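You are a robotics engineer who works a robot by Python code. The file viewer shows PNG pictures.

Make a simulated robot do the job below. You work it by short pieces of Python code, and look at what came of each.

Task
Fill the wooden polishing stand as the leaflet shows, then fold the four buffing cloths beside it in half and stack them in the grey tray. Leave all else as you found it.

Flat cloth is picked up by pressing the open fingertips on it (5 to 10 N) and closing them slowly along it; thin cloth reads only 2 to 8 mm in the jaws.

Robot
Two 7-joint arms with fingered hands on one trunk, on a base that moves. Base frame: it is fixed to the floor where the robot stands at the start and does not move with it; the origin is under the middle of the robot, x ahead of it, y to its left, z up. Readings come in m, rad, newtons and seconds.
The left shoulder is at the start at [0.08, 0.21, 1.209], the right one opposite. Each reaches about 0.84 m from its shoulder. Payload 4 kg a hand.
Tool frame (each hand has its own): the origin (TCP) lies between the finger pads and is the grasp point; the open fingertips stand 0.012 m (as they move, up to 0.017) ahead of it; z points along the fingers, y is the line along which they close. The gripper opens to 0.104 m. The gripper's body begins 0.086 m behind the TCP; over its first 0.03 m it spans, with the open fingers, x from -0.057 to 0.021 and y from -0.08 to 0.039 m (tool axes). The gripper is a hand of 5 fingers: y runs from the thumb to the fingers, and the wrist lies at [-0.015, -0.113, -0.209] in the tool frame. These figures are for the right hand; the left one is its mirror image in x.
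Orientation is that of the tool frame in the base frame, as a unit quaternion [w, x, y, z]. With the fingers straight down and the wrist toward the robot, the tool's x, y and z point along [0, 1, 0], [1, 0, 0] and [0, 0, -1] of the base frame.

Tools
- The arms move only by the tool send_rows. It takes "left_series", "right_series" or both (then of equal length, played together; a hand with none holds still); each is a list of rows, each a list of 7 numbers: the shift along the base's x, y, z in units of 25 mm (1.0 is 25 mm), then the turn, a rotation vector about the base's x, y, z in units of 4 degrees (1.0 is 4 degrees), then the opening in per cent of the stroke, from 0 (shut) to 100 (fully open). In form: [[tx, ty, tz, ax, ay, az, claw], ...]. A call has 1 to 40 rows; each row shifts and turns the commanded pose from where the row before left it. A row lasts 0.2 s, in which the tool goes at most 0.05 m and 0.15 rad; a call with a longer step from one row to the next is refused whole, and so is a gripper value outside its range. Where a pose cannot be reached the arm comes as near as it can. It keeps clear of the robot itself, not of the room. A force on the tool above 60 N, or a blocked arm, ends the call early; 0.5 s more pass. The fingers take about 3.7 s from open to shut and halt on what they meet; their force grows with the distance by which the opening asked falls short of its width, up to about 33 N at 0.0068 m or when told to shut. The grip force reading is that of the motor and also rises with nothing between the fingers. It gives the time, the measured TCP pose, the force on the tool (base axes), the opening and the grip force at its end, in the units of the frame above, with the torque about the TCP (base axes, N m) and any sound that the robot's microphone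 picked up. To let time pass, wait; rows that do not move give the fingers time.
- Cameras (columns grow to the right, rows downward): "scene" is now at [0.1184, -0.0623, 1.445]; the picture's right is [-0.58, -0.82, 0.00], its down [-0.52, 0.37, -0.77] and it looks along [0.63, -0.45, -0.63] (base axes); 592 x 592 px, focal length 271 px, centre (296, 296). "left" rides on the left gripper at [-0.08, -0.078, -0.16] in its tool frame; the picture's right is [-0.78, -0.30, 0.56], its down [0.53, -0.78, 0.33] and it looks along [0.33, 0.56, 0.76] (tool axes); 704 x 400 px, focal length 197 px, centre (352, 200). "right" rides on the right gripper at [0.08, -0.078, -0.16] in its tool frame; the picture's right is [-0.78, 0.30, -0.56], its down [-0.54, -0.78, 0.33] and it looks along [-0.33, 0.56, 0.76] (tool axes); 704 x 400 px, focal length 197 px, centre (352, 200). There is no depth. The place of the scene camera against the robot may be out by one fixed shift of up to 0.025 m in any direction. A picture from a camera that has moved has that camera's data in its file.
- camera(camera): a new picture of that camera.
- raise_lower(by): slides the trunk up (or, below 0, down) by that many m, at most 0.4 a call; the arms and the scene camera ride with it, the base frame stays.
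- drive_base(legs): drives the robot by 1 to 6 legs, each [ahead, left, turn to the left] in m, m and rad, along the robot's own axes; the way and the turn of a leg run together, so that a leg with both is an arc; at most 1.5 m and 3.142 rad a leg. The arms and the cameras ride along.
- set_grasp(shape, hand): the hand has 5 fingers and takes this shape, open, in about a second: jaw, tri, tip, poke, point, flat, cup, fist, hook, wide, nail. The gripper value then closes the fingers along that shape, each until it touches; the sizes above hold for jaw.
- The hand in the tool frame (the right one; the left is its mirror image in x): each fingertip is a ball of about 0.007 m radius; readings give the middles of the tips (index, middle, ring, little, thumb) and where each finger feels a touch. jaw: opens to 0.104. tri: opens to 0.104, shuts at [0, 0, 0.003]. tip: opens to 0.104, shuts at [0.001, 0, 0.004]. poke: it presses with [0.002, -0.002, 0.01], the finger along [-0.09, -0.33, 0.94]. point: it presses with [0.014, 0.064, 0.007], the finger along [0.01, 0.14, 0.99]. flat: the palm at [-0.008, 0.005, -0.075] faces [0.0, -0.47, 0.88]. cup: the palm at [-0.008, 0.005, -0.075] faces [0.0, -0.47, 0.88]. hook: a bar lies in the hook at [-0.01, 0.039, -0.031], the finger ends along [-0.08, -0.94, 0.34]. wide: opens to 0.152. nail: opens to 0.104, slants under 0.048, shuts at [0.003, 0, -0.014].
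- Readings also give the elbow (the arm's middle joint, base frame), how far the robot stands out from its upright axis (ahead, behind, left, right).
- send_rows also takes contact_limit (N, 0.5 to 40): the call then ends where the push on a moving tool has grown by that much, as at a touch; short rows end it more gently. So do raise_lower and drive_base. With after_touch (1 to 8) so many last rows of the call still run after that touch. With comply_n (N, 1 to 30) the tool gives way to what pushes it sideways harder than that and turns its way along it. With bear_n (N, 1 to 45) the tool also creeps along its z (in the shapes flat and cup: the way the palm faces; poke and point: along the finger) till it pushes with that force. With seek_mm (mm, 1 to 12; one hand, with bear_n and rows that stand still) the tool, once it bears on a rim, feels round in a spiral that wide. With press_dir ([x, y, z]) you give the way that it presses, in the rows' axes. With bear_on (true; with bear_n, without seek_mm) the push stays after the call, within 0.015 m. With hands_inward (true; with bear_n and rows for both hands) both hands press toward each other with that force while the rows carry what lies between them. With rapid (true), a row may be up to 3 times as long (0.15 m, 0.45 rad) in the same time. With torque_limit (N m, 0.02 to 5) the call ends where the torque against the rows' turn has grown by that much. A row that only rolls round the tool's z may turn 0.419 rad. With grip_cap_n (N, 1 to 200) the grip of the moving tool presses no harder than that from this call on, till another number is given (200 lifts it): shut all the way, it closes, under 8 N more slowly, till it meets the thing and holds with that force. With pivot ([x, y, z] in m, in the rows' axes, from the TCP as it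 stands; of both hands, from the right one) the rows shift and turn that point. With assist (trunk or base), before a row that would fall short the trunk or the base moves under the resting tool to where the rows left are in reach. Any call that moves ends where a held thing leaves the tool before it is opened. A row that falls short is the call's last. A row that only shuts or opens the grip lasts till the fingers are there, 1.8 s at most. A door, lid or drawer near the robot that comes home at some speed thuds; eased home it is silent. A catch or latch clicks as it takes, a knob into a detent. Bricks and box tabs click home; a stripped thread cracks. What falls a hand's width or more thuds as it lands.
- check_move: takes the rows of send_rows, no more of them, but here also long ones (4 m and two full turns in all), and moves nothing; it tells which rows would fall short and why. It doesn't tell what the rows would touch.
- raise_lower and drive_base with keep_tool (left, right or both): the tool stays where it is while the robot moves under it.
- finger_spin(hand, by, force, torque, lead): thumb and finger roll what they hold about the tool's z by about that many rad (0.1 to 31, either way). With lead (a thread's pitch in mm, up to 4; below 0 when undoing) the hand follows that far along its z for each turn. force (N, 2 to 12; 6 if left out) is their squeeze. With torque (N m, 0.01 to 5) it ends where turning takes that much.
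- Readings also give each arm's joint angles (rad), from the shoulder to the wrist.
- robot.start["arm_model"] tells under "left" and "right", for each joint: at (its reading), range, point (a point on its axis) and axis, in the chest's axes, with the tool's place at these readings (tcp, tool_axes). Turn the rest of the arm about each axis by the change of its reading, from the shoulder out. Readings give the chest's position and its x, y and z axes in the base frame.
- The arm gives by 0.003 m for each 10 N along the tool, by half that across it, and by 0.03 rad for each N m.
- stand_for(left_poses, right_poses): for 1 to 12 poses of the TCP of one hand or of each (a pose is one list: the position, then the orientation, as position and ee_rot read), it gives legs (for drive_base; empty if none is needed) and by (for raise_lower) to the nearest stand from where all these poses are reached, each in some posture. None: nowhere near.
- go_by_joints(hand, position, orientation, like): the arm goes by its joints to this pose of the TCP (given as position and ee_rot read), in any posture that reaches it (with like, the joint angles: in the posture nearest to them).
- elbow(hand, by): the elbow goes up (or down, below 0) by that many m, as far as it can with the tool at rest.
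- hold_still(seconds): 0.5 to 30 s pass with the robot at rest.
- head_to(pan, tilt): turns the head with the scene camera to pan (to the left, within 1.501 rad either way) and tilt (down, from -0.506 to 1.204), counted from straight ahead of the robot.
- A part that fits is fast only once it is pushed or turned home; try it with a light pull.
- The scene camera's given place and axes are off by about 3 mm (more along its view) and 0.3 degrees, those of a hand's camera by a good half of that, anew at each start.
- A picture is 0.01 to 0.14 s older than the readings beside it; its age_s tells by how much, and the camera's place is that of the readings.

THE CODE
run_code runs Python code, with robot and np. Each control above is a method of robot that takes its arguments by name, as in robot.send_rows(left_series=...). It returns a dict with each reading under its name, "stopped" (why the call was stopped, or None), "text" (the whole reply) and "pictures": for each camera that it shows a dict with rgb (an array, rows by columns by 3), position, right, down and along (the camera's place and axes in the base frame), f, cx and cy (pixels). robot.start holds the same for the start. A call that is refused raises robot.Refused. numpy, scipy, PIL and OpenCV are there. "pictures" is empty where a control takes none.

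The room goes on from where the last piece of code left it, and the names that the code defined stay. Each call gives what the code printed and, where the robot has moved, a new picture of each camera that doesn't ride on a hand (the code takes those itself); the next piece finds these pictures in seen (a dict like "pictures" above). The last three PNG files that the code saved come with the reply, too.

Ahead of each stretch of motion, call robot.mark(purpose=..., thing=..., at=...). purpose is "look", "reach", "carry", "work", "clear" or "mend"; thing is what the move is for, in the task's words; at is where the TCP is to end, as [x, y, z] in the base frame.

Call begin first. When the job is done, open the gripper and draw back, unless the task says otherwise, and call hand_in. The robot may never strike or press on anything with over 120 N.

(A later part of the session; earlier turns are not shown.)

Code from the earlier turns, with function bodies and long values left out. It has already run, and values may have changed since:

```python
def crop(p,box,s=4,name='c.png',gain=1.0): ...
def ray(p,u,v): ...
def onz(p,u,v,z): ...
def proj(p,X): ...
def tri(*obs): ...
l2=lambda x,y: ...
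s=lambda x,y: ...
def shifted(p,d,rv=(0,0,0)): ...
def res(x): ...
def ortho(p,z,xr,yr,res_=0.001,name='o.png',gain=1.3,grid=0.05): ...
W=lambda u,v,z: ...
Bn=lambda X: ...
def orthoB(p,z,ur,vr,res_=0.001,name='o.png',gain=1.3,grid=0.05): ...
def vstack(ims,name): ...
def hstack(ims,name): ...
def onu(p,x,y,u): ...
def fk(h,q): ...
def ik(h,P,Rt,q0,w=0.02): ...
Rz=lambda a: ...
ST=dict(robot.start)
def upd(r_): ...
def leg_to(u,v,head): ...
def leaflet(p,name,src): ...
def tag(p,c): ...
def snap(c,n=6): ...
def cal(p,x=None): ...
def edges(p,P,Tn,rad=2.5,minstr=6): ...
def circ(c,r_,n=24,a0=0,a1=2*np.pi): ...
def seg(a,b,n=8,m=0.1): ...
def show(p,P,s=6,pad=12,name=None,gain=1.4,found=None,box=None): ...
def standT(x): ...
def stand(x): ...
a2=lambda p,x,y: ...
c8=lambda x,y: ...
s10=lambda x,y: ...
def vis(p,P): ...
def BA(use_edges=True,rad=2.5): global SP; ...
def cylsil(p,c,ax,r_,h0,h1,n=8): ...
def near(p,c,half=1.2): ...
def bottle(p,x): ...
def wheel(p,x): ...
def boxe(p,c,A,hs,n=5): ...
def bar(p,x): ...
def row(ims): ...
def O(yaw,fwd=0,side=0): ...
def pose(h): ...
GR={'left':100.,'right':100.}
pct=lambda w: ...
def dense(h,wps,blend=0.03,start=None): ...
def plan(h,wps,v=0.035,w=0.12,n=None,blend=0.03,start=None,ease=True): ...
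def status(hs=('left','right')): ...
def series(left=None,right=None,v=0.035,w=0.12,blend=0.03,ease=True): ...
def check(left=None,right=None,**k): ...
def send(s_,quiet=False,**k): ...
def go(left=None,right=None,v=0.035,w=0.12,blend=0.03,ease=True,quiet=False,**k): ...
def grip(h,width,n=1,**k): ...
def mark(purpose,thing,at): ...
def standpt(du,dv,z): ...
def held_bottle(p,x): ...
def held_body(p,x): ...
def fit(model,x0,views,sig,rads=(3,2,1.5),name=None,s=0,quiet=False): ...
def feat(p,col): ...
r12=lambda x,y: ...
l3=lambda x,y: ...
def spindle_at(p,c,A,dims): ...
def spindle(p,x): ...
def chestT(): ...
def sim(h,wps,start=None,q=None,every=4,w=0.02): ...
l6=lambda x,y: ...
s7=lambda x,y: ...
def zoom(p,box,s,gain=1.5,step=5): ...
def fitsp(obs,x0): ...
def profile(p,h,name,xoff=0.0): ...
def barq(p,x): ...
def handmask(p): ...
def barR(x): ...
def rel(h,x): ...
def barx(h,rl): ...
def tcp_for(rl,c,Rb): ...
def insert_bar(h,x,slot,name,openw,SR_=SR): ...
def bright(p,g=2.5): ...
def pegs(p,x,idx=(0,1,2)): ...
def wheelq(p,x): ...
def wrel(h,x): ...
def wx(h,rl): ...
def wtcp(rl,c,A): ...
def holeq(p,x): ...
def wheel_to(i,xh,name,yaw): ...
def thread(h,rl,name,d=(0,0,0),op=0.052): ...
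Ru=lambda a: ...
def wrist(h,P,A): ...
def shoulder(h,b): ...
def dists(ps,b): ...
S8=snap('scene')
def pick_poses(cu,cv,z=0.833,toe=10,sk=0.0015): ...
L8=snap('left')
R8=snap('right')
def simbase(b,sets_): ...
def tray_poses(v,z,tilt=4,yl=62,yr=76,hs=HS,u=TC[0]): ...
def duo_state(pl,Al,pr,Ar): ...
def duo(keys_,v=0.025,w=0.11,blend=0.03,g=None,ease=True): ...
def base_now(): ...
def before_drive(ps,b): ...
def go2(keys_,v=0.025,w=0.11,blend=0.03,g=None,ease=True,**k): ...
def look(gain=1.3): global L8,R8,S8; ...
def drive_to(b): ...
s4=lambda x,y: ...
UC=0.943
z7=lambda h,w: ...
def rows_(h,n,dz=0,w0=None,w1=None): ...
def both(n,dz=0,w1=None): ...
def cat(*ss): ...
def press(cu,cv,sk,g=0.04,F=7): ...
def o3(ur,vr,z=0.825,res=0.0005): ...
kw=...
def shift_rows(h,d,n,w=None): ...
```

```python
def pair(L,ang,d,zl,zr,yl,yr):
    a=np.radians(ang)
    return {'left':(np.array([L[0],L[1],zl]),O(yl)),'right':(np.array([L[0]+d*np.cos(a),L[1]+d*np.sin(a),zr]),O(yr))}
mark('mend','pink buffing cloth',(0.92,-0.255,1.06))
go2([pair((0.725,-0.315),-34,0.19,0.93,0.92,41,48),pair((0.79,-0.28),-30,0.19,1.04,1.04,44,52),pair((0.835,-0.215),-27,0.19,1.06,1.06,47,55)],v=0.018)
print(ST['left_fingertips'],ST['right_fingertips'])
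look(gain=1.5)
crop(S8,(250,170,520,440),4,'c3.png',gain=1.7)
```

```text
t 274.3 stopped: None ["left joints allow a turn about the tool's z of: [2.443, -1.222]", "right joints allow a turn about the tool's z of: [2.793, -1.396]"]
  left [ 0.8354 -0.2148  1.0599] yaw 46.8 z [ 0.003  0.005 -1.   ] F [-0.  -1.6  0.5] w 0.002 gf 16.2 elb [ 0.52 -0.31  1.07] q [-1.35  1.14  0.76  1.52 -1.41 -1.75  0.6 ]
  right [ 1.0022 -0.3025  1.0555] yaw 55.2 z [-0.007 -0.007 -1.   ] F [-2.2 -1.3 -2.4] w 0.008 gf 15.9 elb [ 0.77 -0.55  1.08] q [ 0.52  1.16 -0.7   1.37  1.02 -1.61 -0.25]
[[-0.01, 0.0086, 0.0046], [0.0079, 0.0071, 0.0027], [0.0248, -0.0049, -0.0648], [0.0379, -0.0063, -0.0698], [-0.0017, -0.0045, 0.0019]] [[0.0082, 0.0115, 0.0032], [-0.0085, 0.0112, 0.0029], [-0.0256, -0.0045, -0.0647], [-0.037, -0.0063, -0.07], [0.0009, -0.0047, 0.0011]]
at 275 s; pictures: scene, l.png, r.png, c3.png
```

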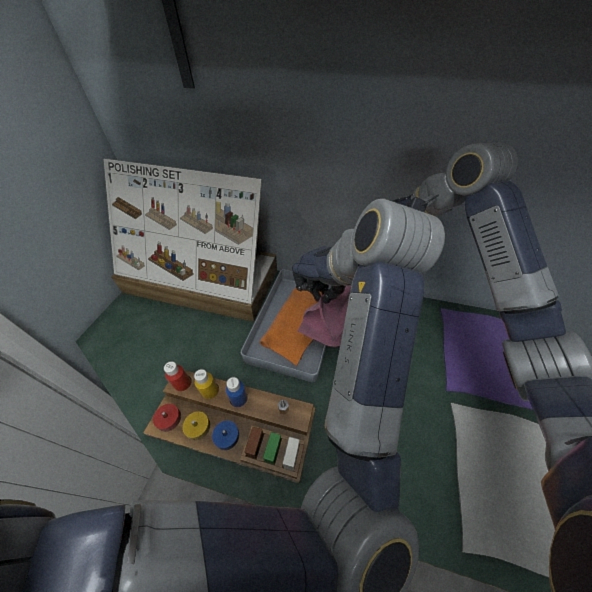

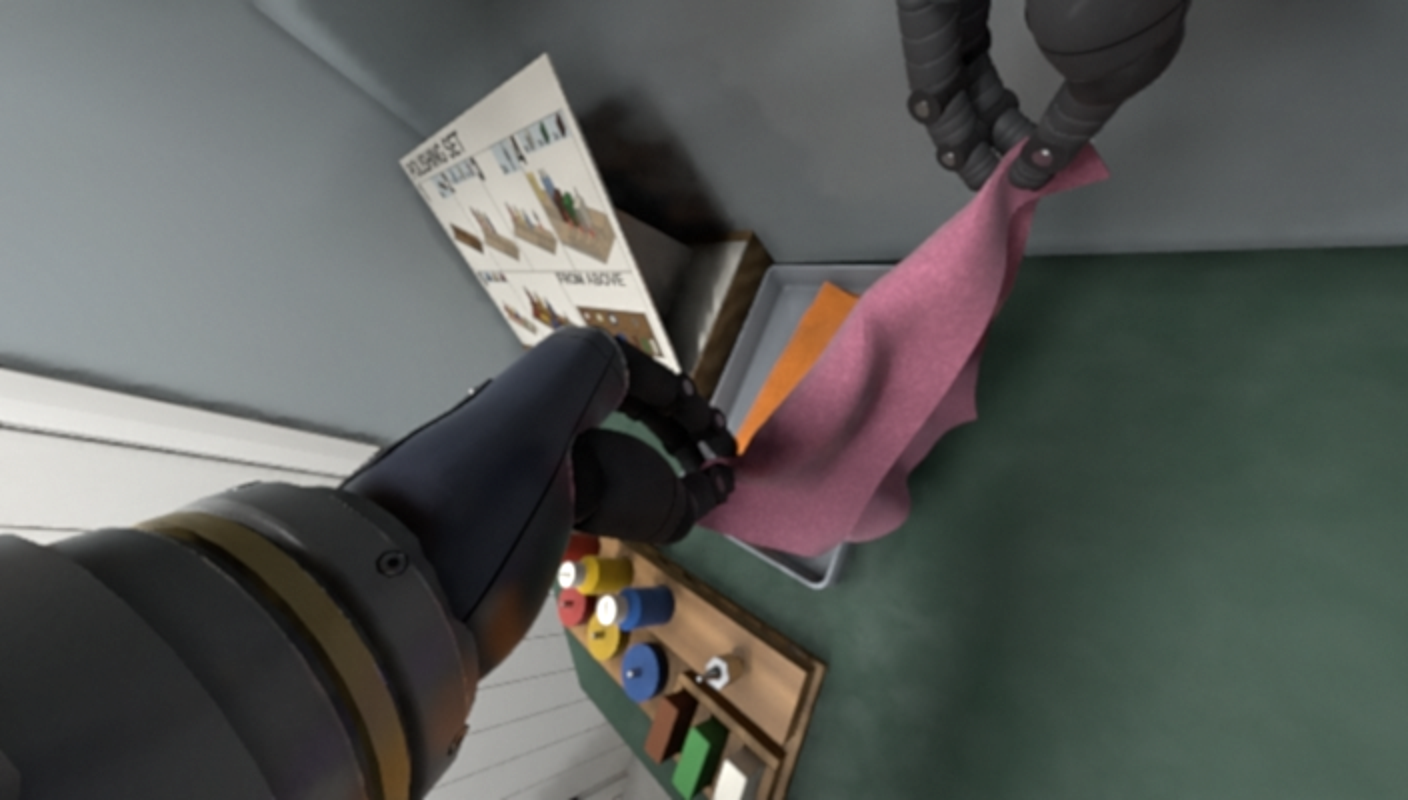

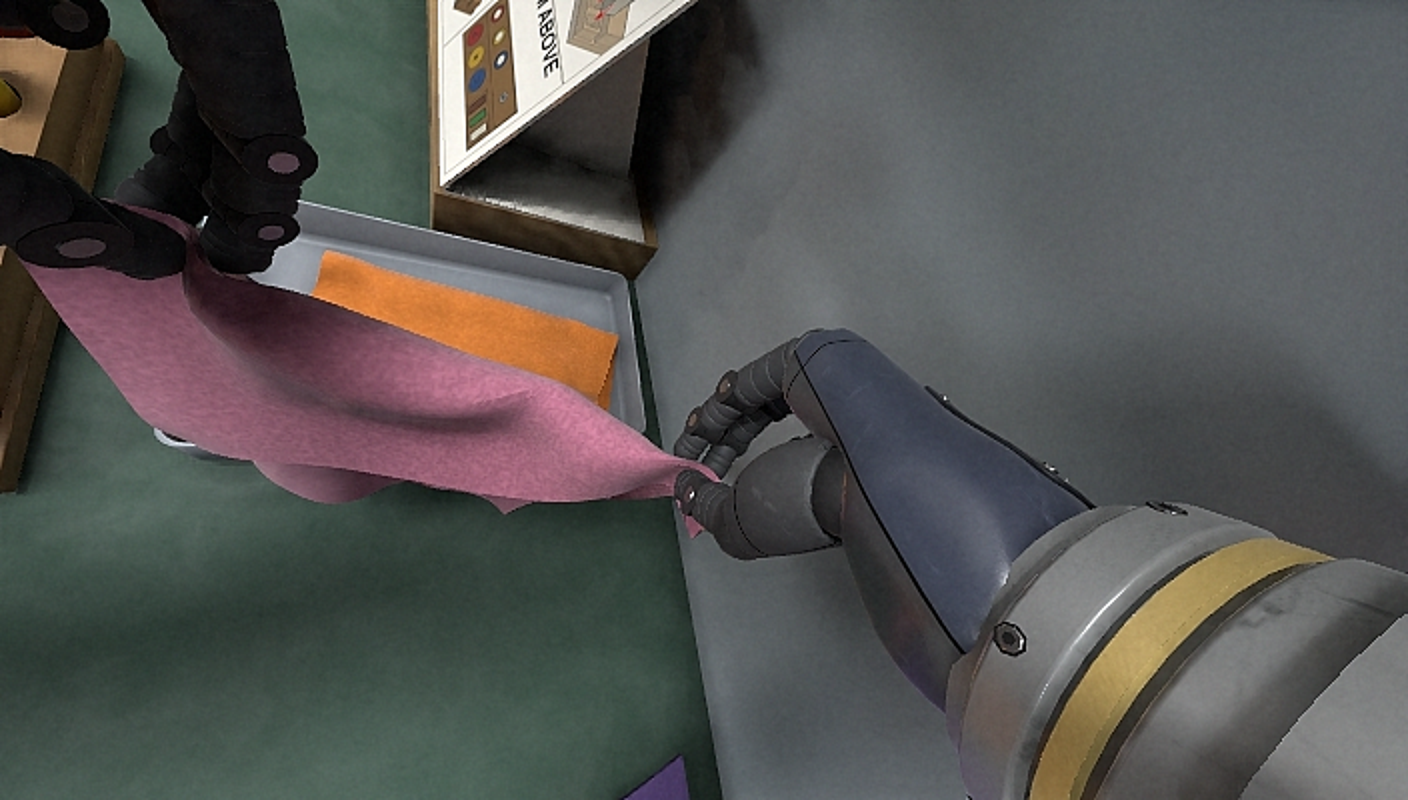

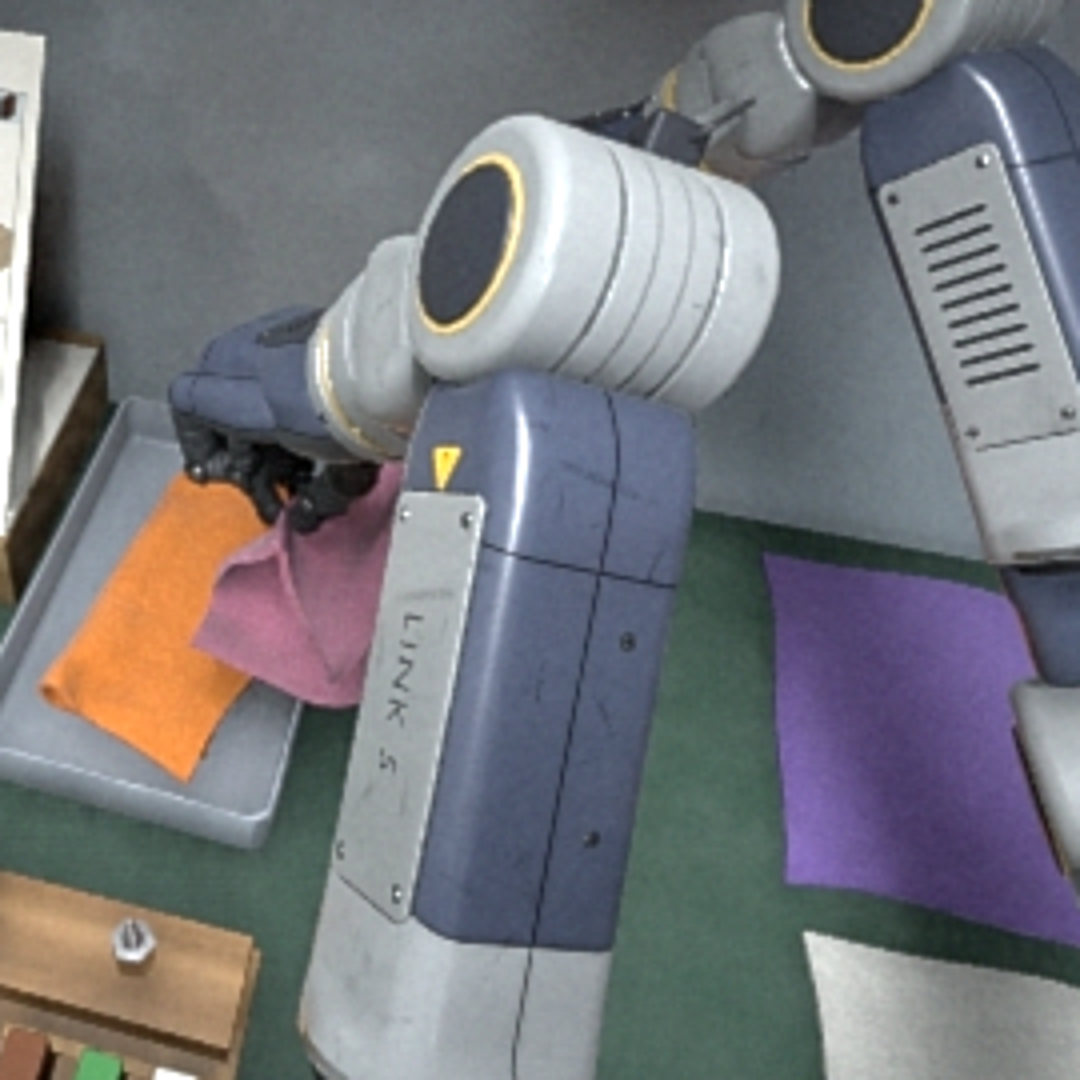

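```python
P,e=tri(a2(L8,976,420),a2(R8,505,514));print(Bn(P),e)
ks=[pair((0.82,-0.245),-27,0.19,1.025,1.025,47,55),pair((0.765,-0.35),-27,0.19,0.915,0.905,47,55),pair((0.75,-0.375),-27,0.187,0.89,0.86,47,55)]
s_=duo(ks,v=0.018); print(robot.check_move(**s_)['text'][:300])
```

```text
[ 0.9488 -0.2925  0.8543] [[-0.0, -0.0], [0.0, 0.0]]
every row is in reach
left fingertips at the last pose, as now bent (base frame): [[0.617, -0.585, 0.886], [0.606, -0.571, 0.887], [0.587, -0.562, 0.955], [0.58, -0.552, 0.96], [0.601, -0.585, 0.888]]
right fingertips at the last pose, as now bent (base frame): [[0.742, -0.699, 0.857], [0.753, -0.71
at 275 s; pictures: scene
```

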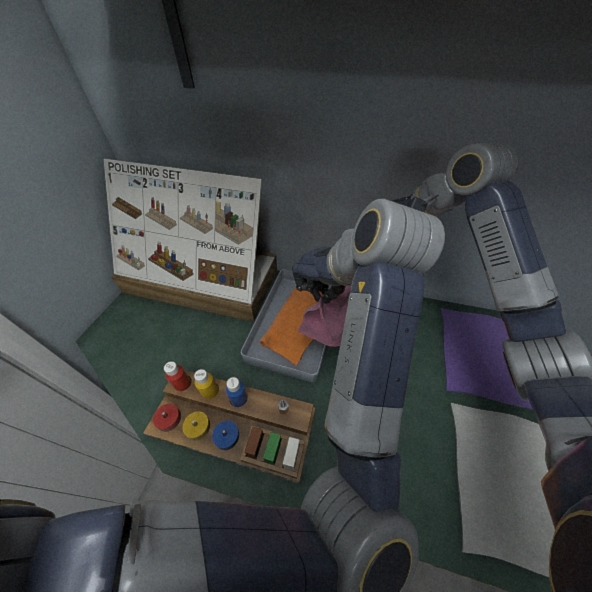

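```python
mark('mend','pink buffing cloth',(0.83,-0.43,0.87))
ks=[pair((0.838,-0.207),-27,0.19,1.035,1.035,47,55),pair((0.81,-0.262),-27,0.19,1.0,1.0,47,55),pair((0.77,-0.345),-27,0.19,0.93,0.92,47,55),pair((0.745,-0.39),-27,0.187,0.885,0.853,47,55)]
go2(ks,v=0.018,blend=0.02)
look(gain=1.5)
o3((0.66,1.04),(-0.54,-0.22),z=0.826,res=0.0005)
```

```text
t 279.0 stopped: None ["left joints allow a turn about the tool's z of: [3.142, -1.396]", "right joints allow a turn about the tool's z of: [0.873, -2.618]"]
  left [ 0.7446 -0.3903  0.8846] yaw 47.3 z [ 0.002 -0.    -1.   ] F [ 1.5 -0.6  1. ] w 0.002 gf 15.1 elb [ 0.42 -0.29  1.01] q [-1.71  0.9   0.85  1.15 -1.3  -1.7   1.38]
  right [ 0.9117 -0.4743  0.8522] yaw 54.6 z [ 0.002 -0.    -1.   ] F [ 0.8  0.8 -1.1] w 0.008 gf 16.0 elb [ 0.58 -0.58  0.94] q [ 1.18  0.49 -0.84  1.62  0.89 -1.53 -0.87]
at 279 s; pictures: scene, l.png, r.png, o3.png
```

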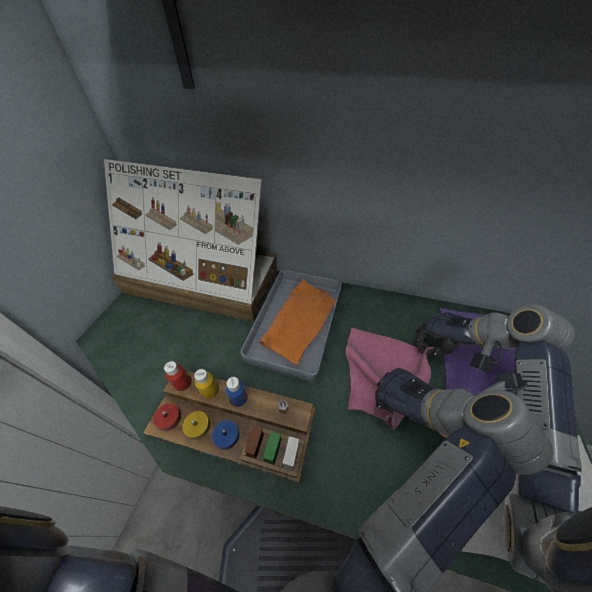

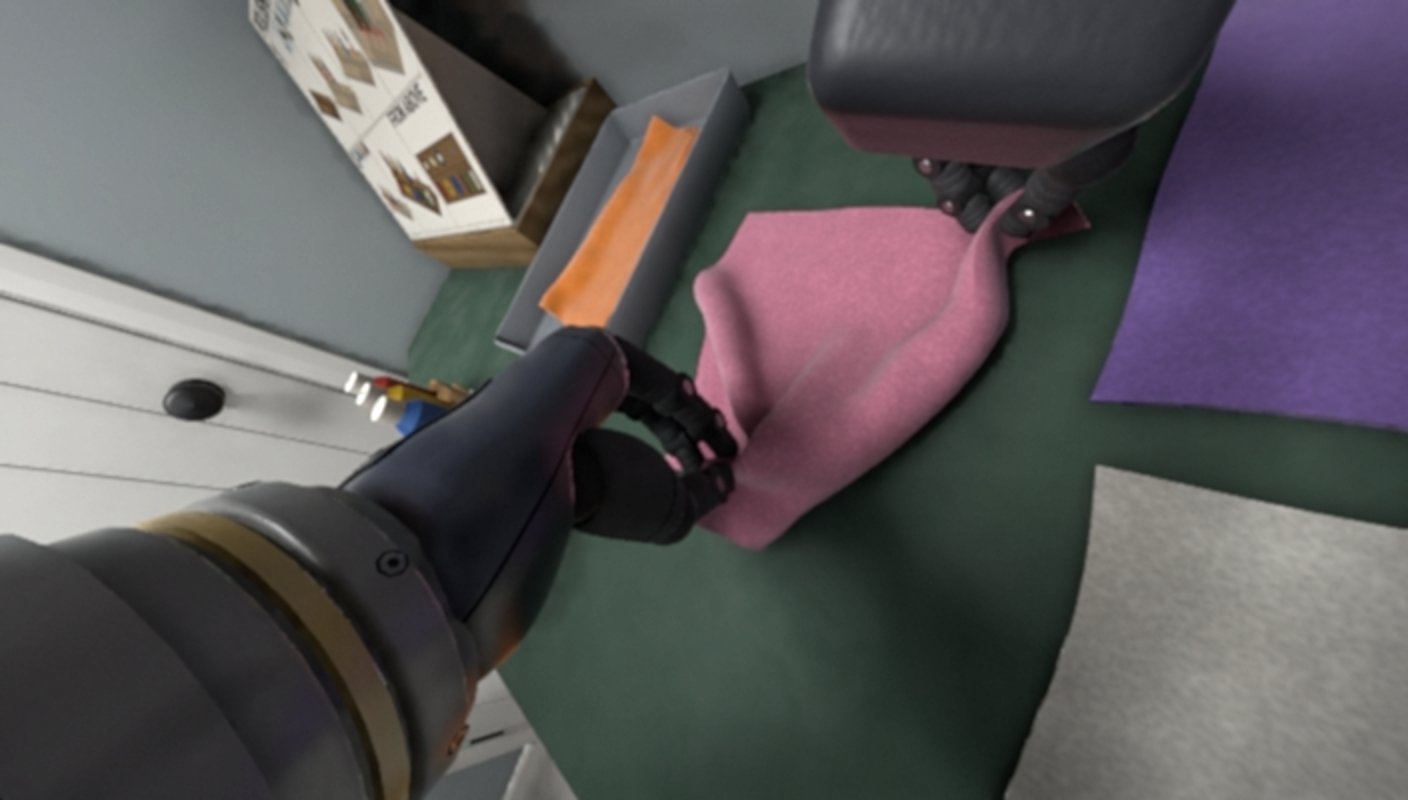

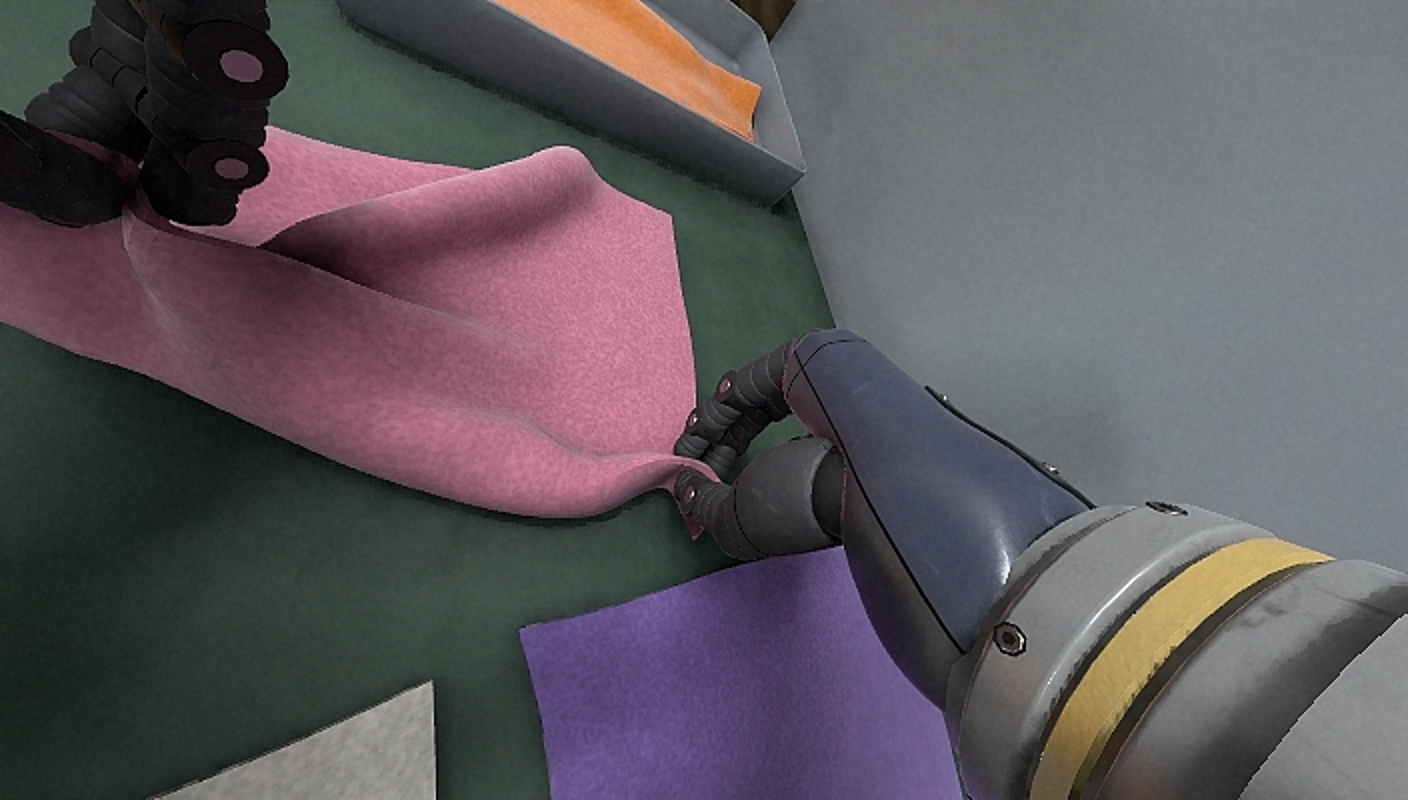

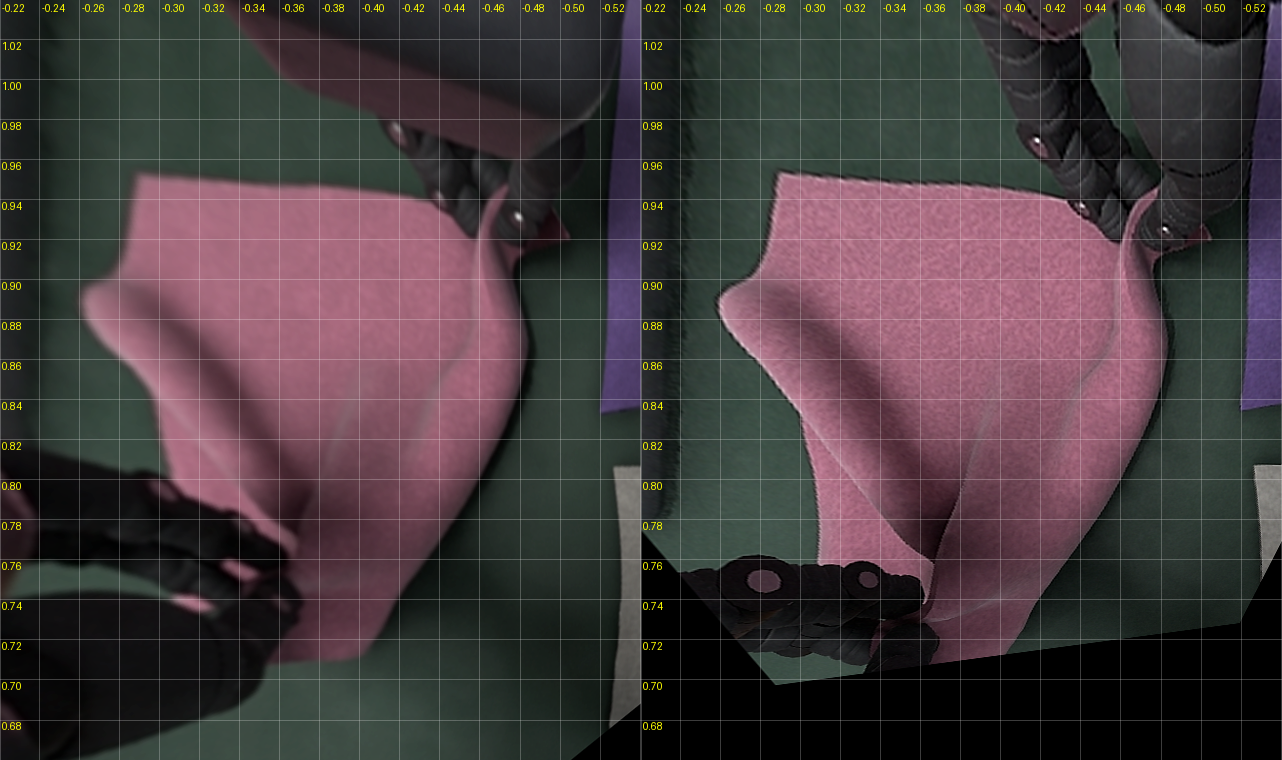

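```python
mark('mend','pink buffing cloth',(0.91,-0.418,0.834))
r=send({'right_series':[[0,0,0,0,0,0,pct(0.03)]]}); GR['right']=pct(0.03)
kw=dict(left=[((0.742,-0.39,0.885),O(54),0)],right=[((0.915,-0.468,0.882),O(58),0.04),((0.915,-0.425,0.878),O(70),0.048),((0.912,-0.418,0.858),O(72),0.048)])
go(**kw,v=0.015,w=0.07,blend=0.015)
look(gain=1.5)
o3((0.78,1.0),(-0.54,-0.26),z=0.825,res=0.0004)
```

```text
t 280.3 stopped: None ['left_mean force: [1.1, -0.8, 1.11]', 'right_mean force: [1.04, 0.58, -1.03]', "right joints allow a turn about the tool's z of: [0.873, -2.618]"]
  right [ 0.9118 -0.4745  0.8525] yaw 54.6 z [ 0.001 -0.004 -1.   ] F [ 0.9  0.9 -1. ] w 0.0303 gf 0.1 elb [ 0.58 -0.58  0.94] q [ 1.18  0.49 -0.84  1.62  0.89 -1.53 -0.87]
t 282.3 stopped: None ["left joints allow a turn about the tool's z of: [4.887, -1.396]", "right joints allow a turn about the tool's z of: [0.698, -0.698]"]
  left [ 0.7414 -0.3901  0.8849] yaw 53.8 z [-0.    -0.002 -1.   ] F [-0.2 -2.   1.3] w 0.002 gf 15.7 elb [ 0.43 -0.3   1.02] q [-1.69  0.94  0.85  1.1  -1.32 -1.76  1.49]
  right [ 0.9116 -0.4182  0.8576] yaw 72.2 z [ 0.002 -0.002 -1.   ] F [ 0.1 -1.1 -0.1] w 0.0471 gf 0.0 elb [ 0.62 -0.59  0.95] q [ 1.02  0.58 -0.86  1.54  1.02 -1.57 -0.98]
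at 282 s; pictures: scene, l.png, r.png, o3.png
```

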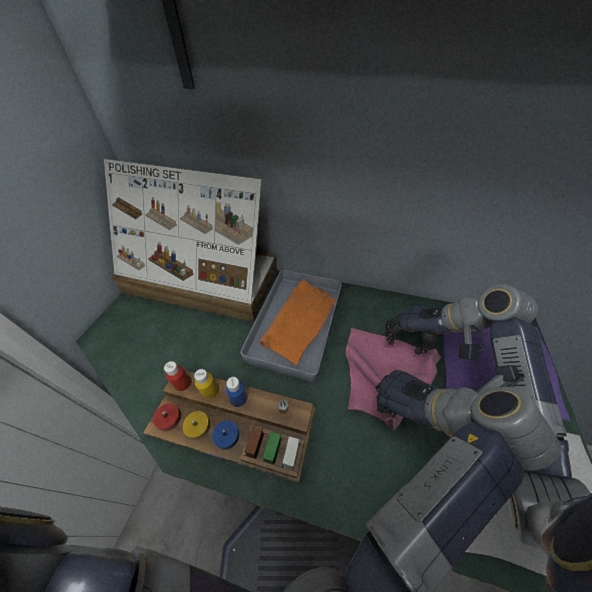

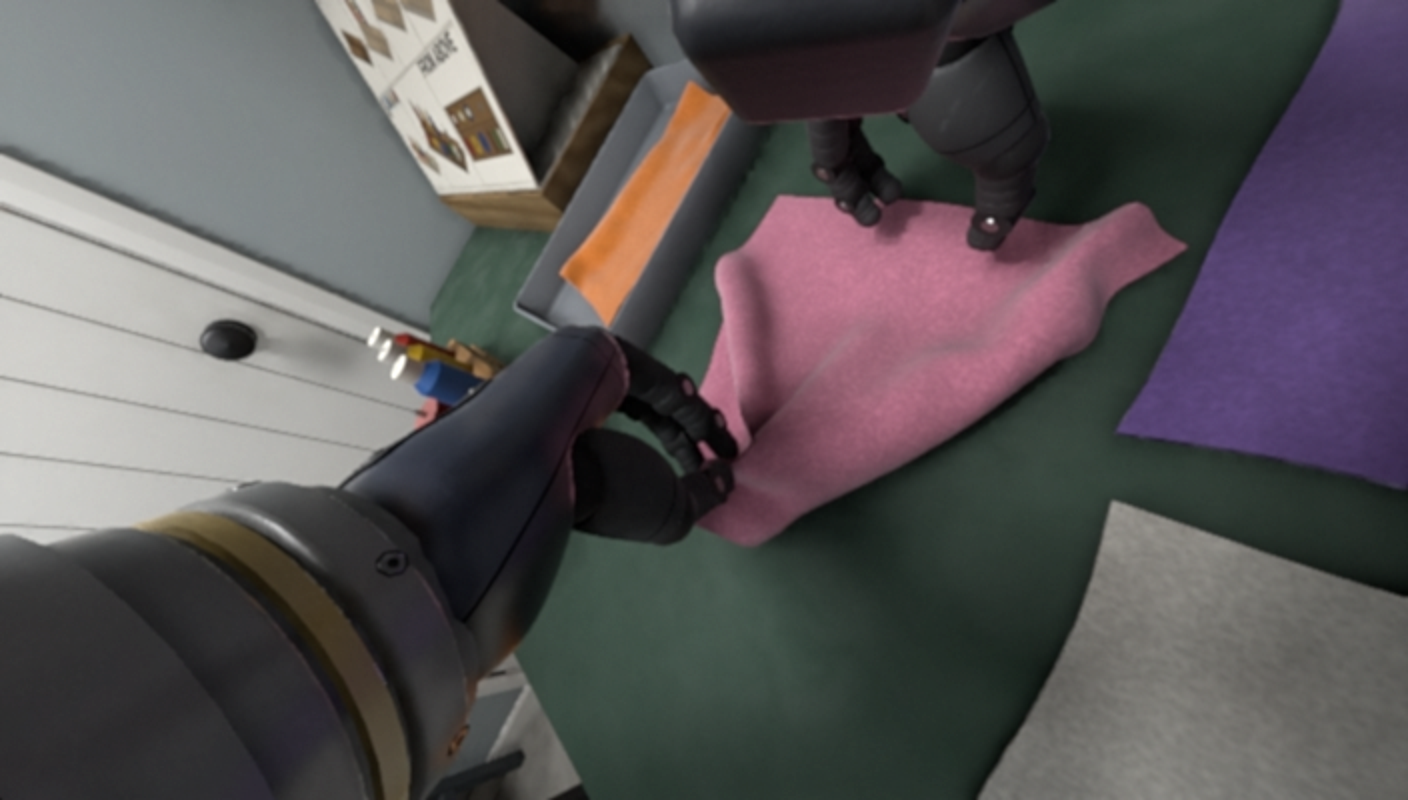

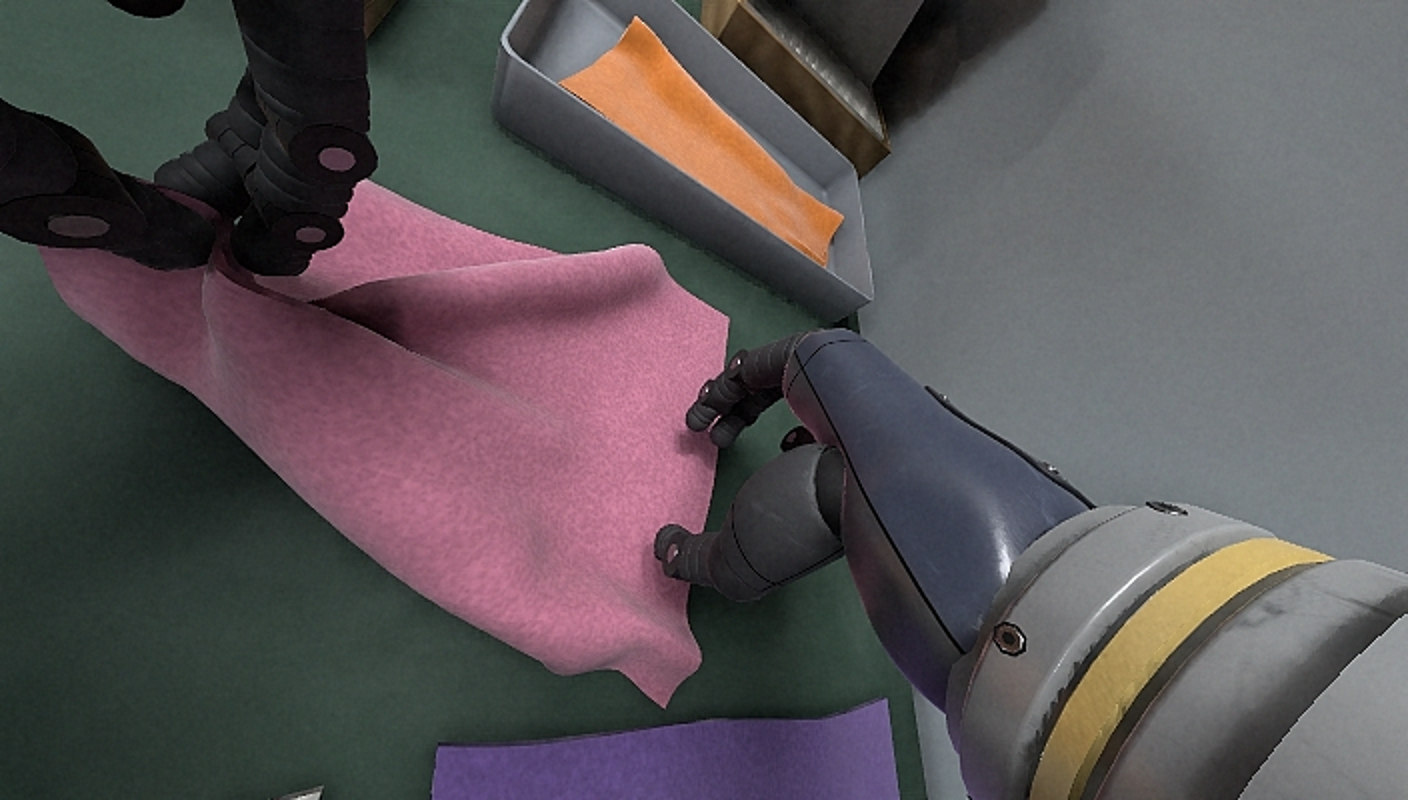

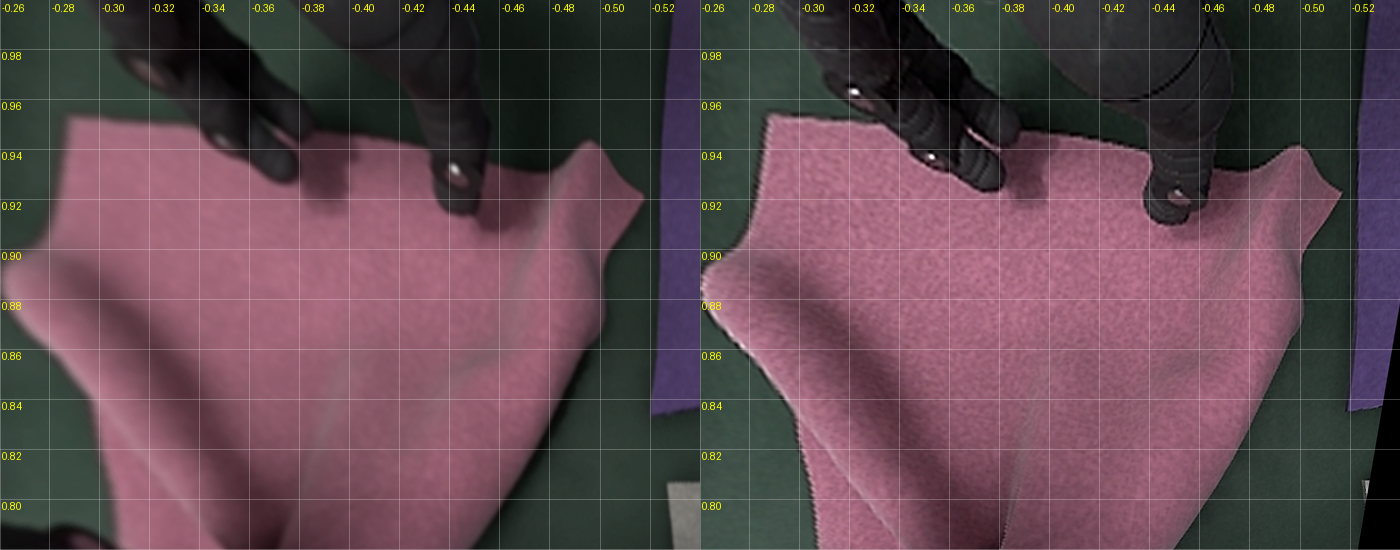

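```python
go(right=[((0.909,-0.411,0.843),O(72),0.048)],v=0.012,quiet=True)
r=send({'right_series':rows_('right',2,dz=-0.006)+rows_('right',8)},bear_n=7)
print(ST['right_fingertips'])
r=send({'right_series':rows_('right',10,w1=0)+[[0]*7]*2},bear_n=7)
GR['right']=0
print(ST['right_fingertips'])
look(gain=1.5)
o3((0.78,1.0),(-0.54,-0.26),z=0.825,res=0.0004)
```

```text
t 285.7 stopped: None ['left_mean force: [-0.49, -1.65, 1.82]', 'right_mean force: [-0.8, 0.22, 7.72]', "right joints allow a turn about the tool's z of: [0.698, -0.698]"]
  right [ 0.9092 -0.4108  0.8342] yaw 72.3 z [ 0.002  0.008 -1.   ] F [-1.6 -0.1  5.9] w 0.0474 gf 0.1 elb [ 0.61 -0.58  0.94] q [ 1.02  0.53 -0.87  1.51  0.99 -1.52 -1.03]
[[0.0087, 0.0305, 0.0041], [-0.0093, 0.0306, 0.0035], [-0.0251, -0.0066, -0.0553], [-0.0358, -0.008, -0.0615], [-0.0006, -0.0316, 0.0036]]
t 289.9 stopped: None ['left_mean force: [-0.61, -1.75, 2.13]', 'right_mean force: [1.64, 0.54, 7.0]', "right joints allow a turn about the tool's z of: [0.698, -0.698]"]
  right [ 0.9096 -0.409   0.8337] yaw 72.0 z [ 0.    0.01 -1.  ] F [2.2 1.7 7.1] w 0.0117 gf 16.2 elb [ 0.61 -0.58  0.94] q [ 1.01  0.53 -0.87  1.51  0.99 -1.52 -1.02]
[[0.0083, 0.0144, 0.0042], [-0.009, 0.0106, 0.0026], [-0.0251, -0.0042, -0.0654], [-0.0366, -0.0052, -0.0697], [-0.0001, -0.0034, -0.0006]]
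at 290 s; pictures: scene, l.png, r.png, o3.png
```

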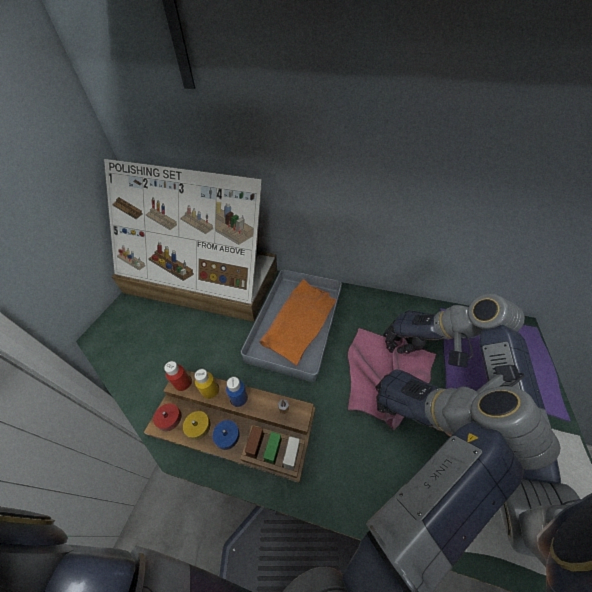

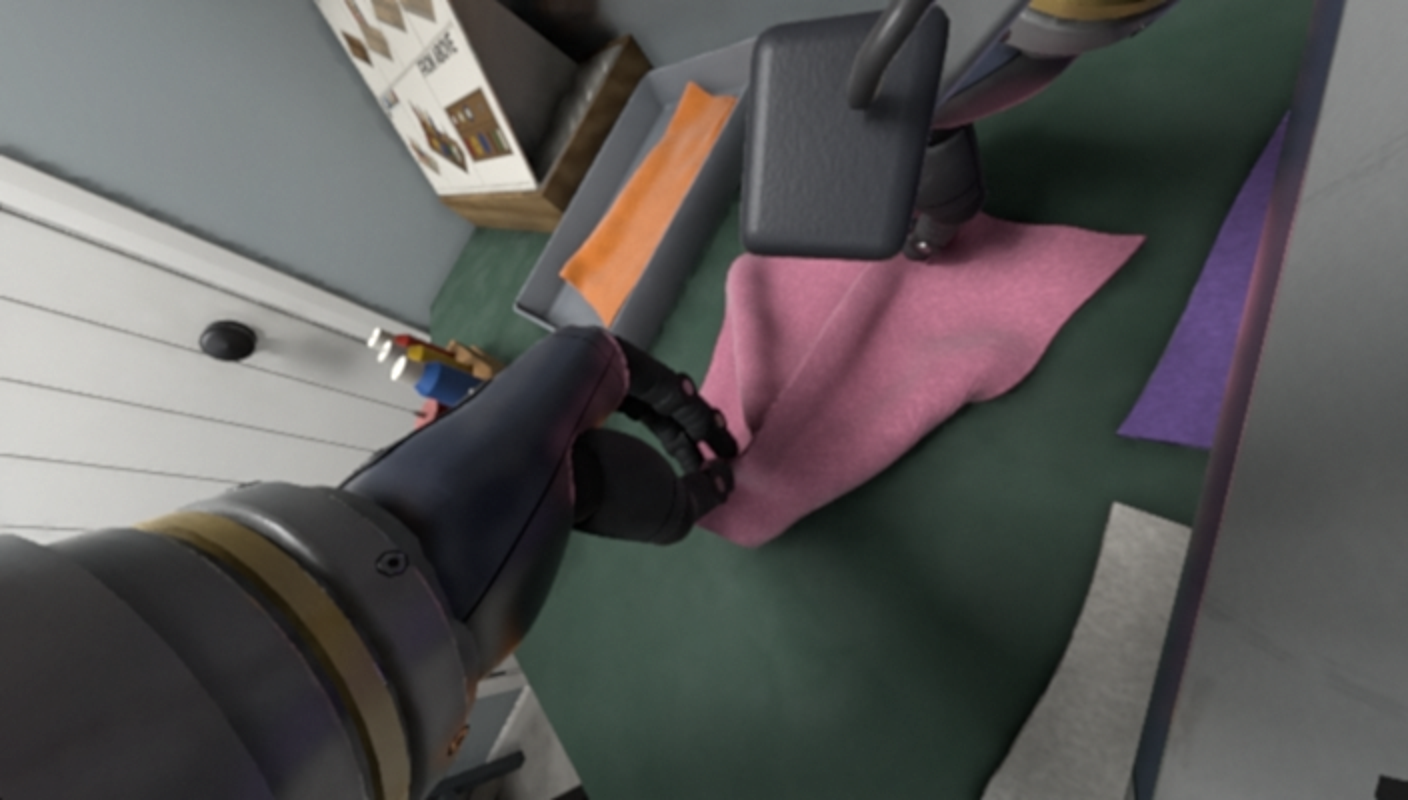

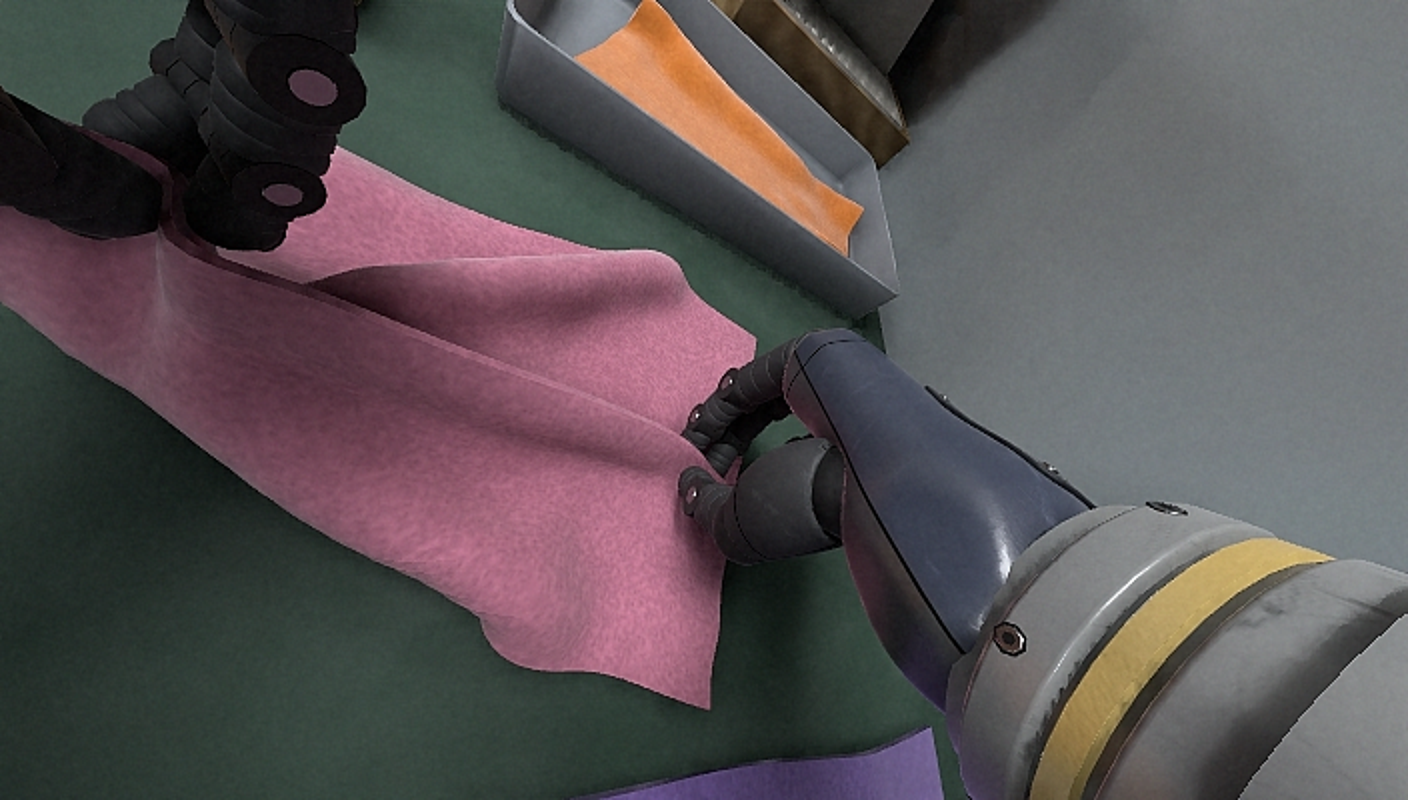

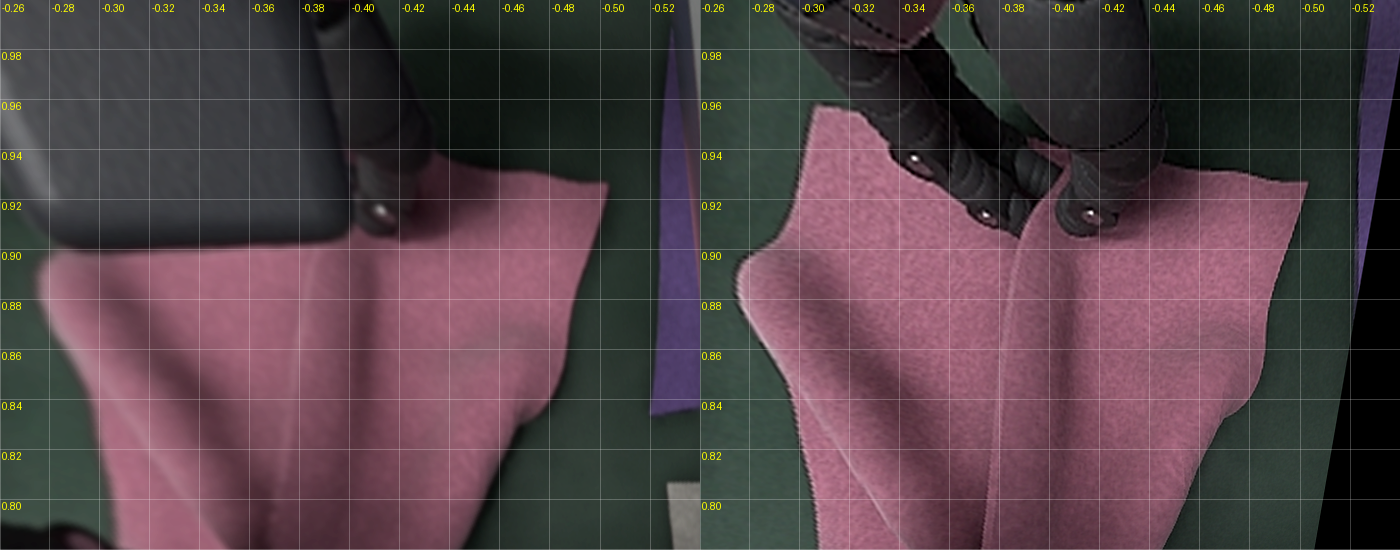

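```python
mark('carry','pink buffing cloth',(0.943,-0.092,0.862))
go2([pair((0.75,-0.39),-6,0.174,0.92,0.905,55,72),pair((0.79,-0.37),-4,0.176,0.975,0.975,58,74),tray_poses(-0.315,0.98,u=UC,hs=0.088)],v=0.016)
print(ST['left_fingertips'],ST['right_fingertips'])
look(gain=1.5)
crop(S8,(290,230,470,410),5,'c3.png',gain=1.7)
```

```text
t 294.0 stopped: None ["left joints allow a turn about the tool's z of: [3.665, -0.524]", "right joints allow a turn about the tool's z of: [0.873, -0.698]"]
  left [ 0.8551 -0.3124  0.98  ] yaw 61.8 z [ 0.003  0.07  -0.998] F [-1.   1.1  1.1] w 0.002 gf 16.6 elb [ 0.52 -0.31  1.08] q [-1.34  1.17  0.78  0.94 -1.48 -1.79  1.31]
  right [ 1.0307 -0.3202  0.9773] yaw 75.8 z [-0.002  0.06  -0.998] F [-0.5 -0.3  0. ] w 0.0114 gf 16.0 elb [ 0.76 -0.55  1.06] q [ 0.53  1.09 -0.69  1.05  1.22 -1.51 -0.86]
[[-0.01, 0.0086, 0.0046], [0.0079, 0.0071, 0.0027], [0.0248, -0.0049, -0.0648], [0.0379, -0.0063, -0.0698], [-0.0015, -0.0038, 0.0024]] [[0.0082, 0.0123, 0.0029], [-0.009, 0.0106, 0.0026], [-0.0251, -0.0042, -0.0654], [-0.0366, -0.0052, -0.0697], [0.0011, -0.0029, -0.0001]]
at 295 s; pictures: scene, l.png, r.png, c3.png
```

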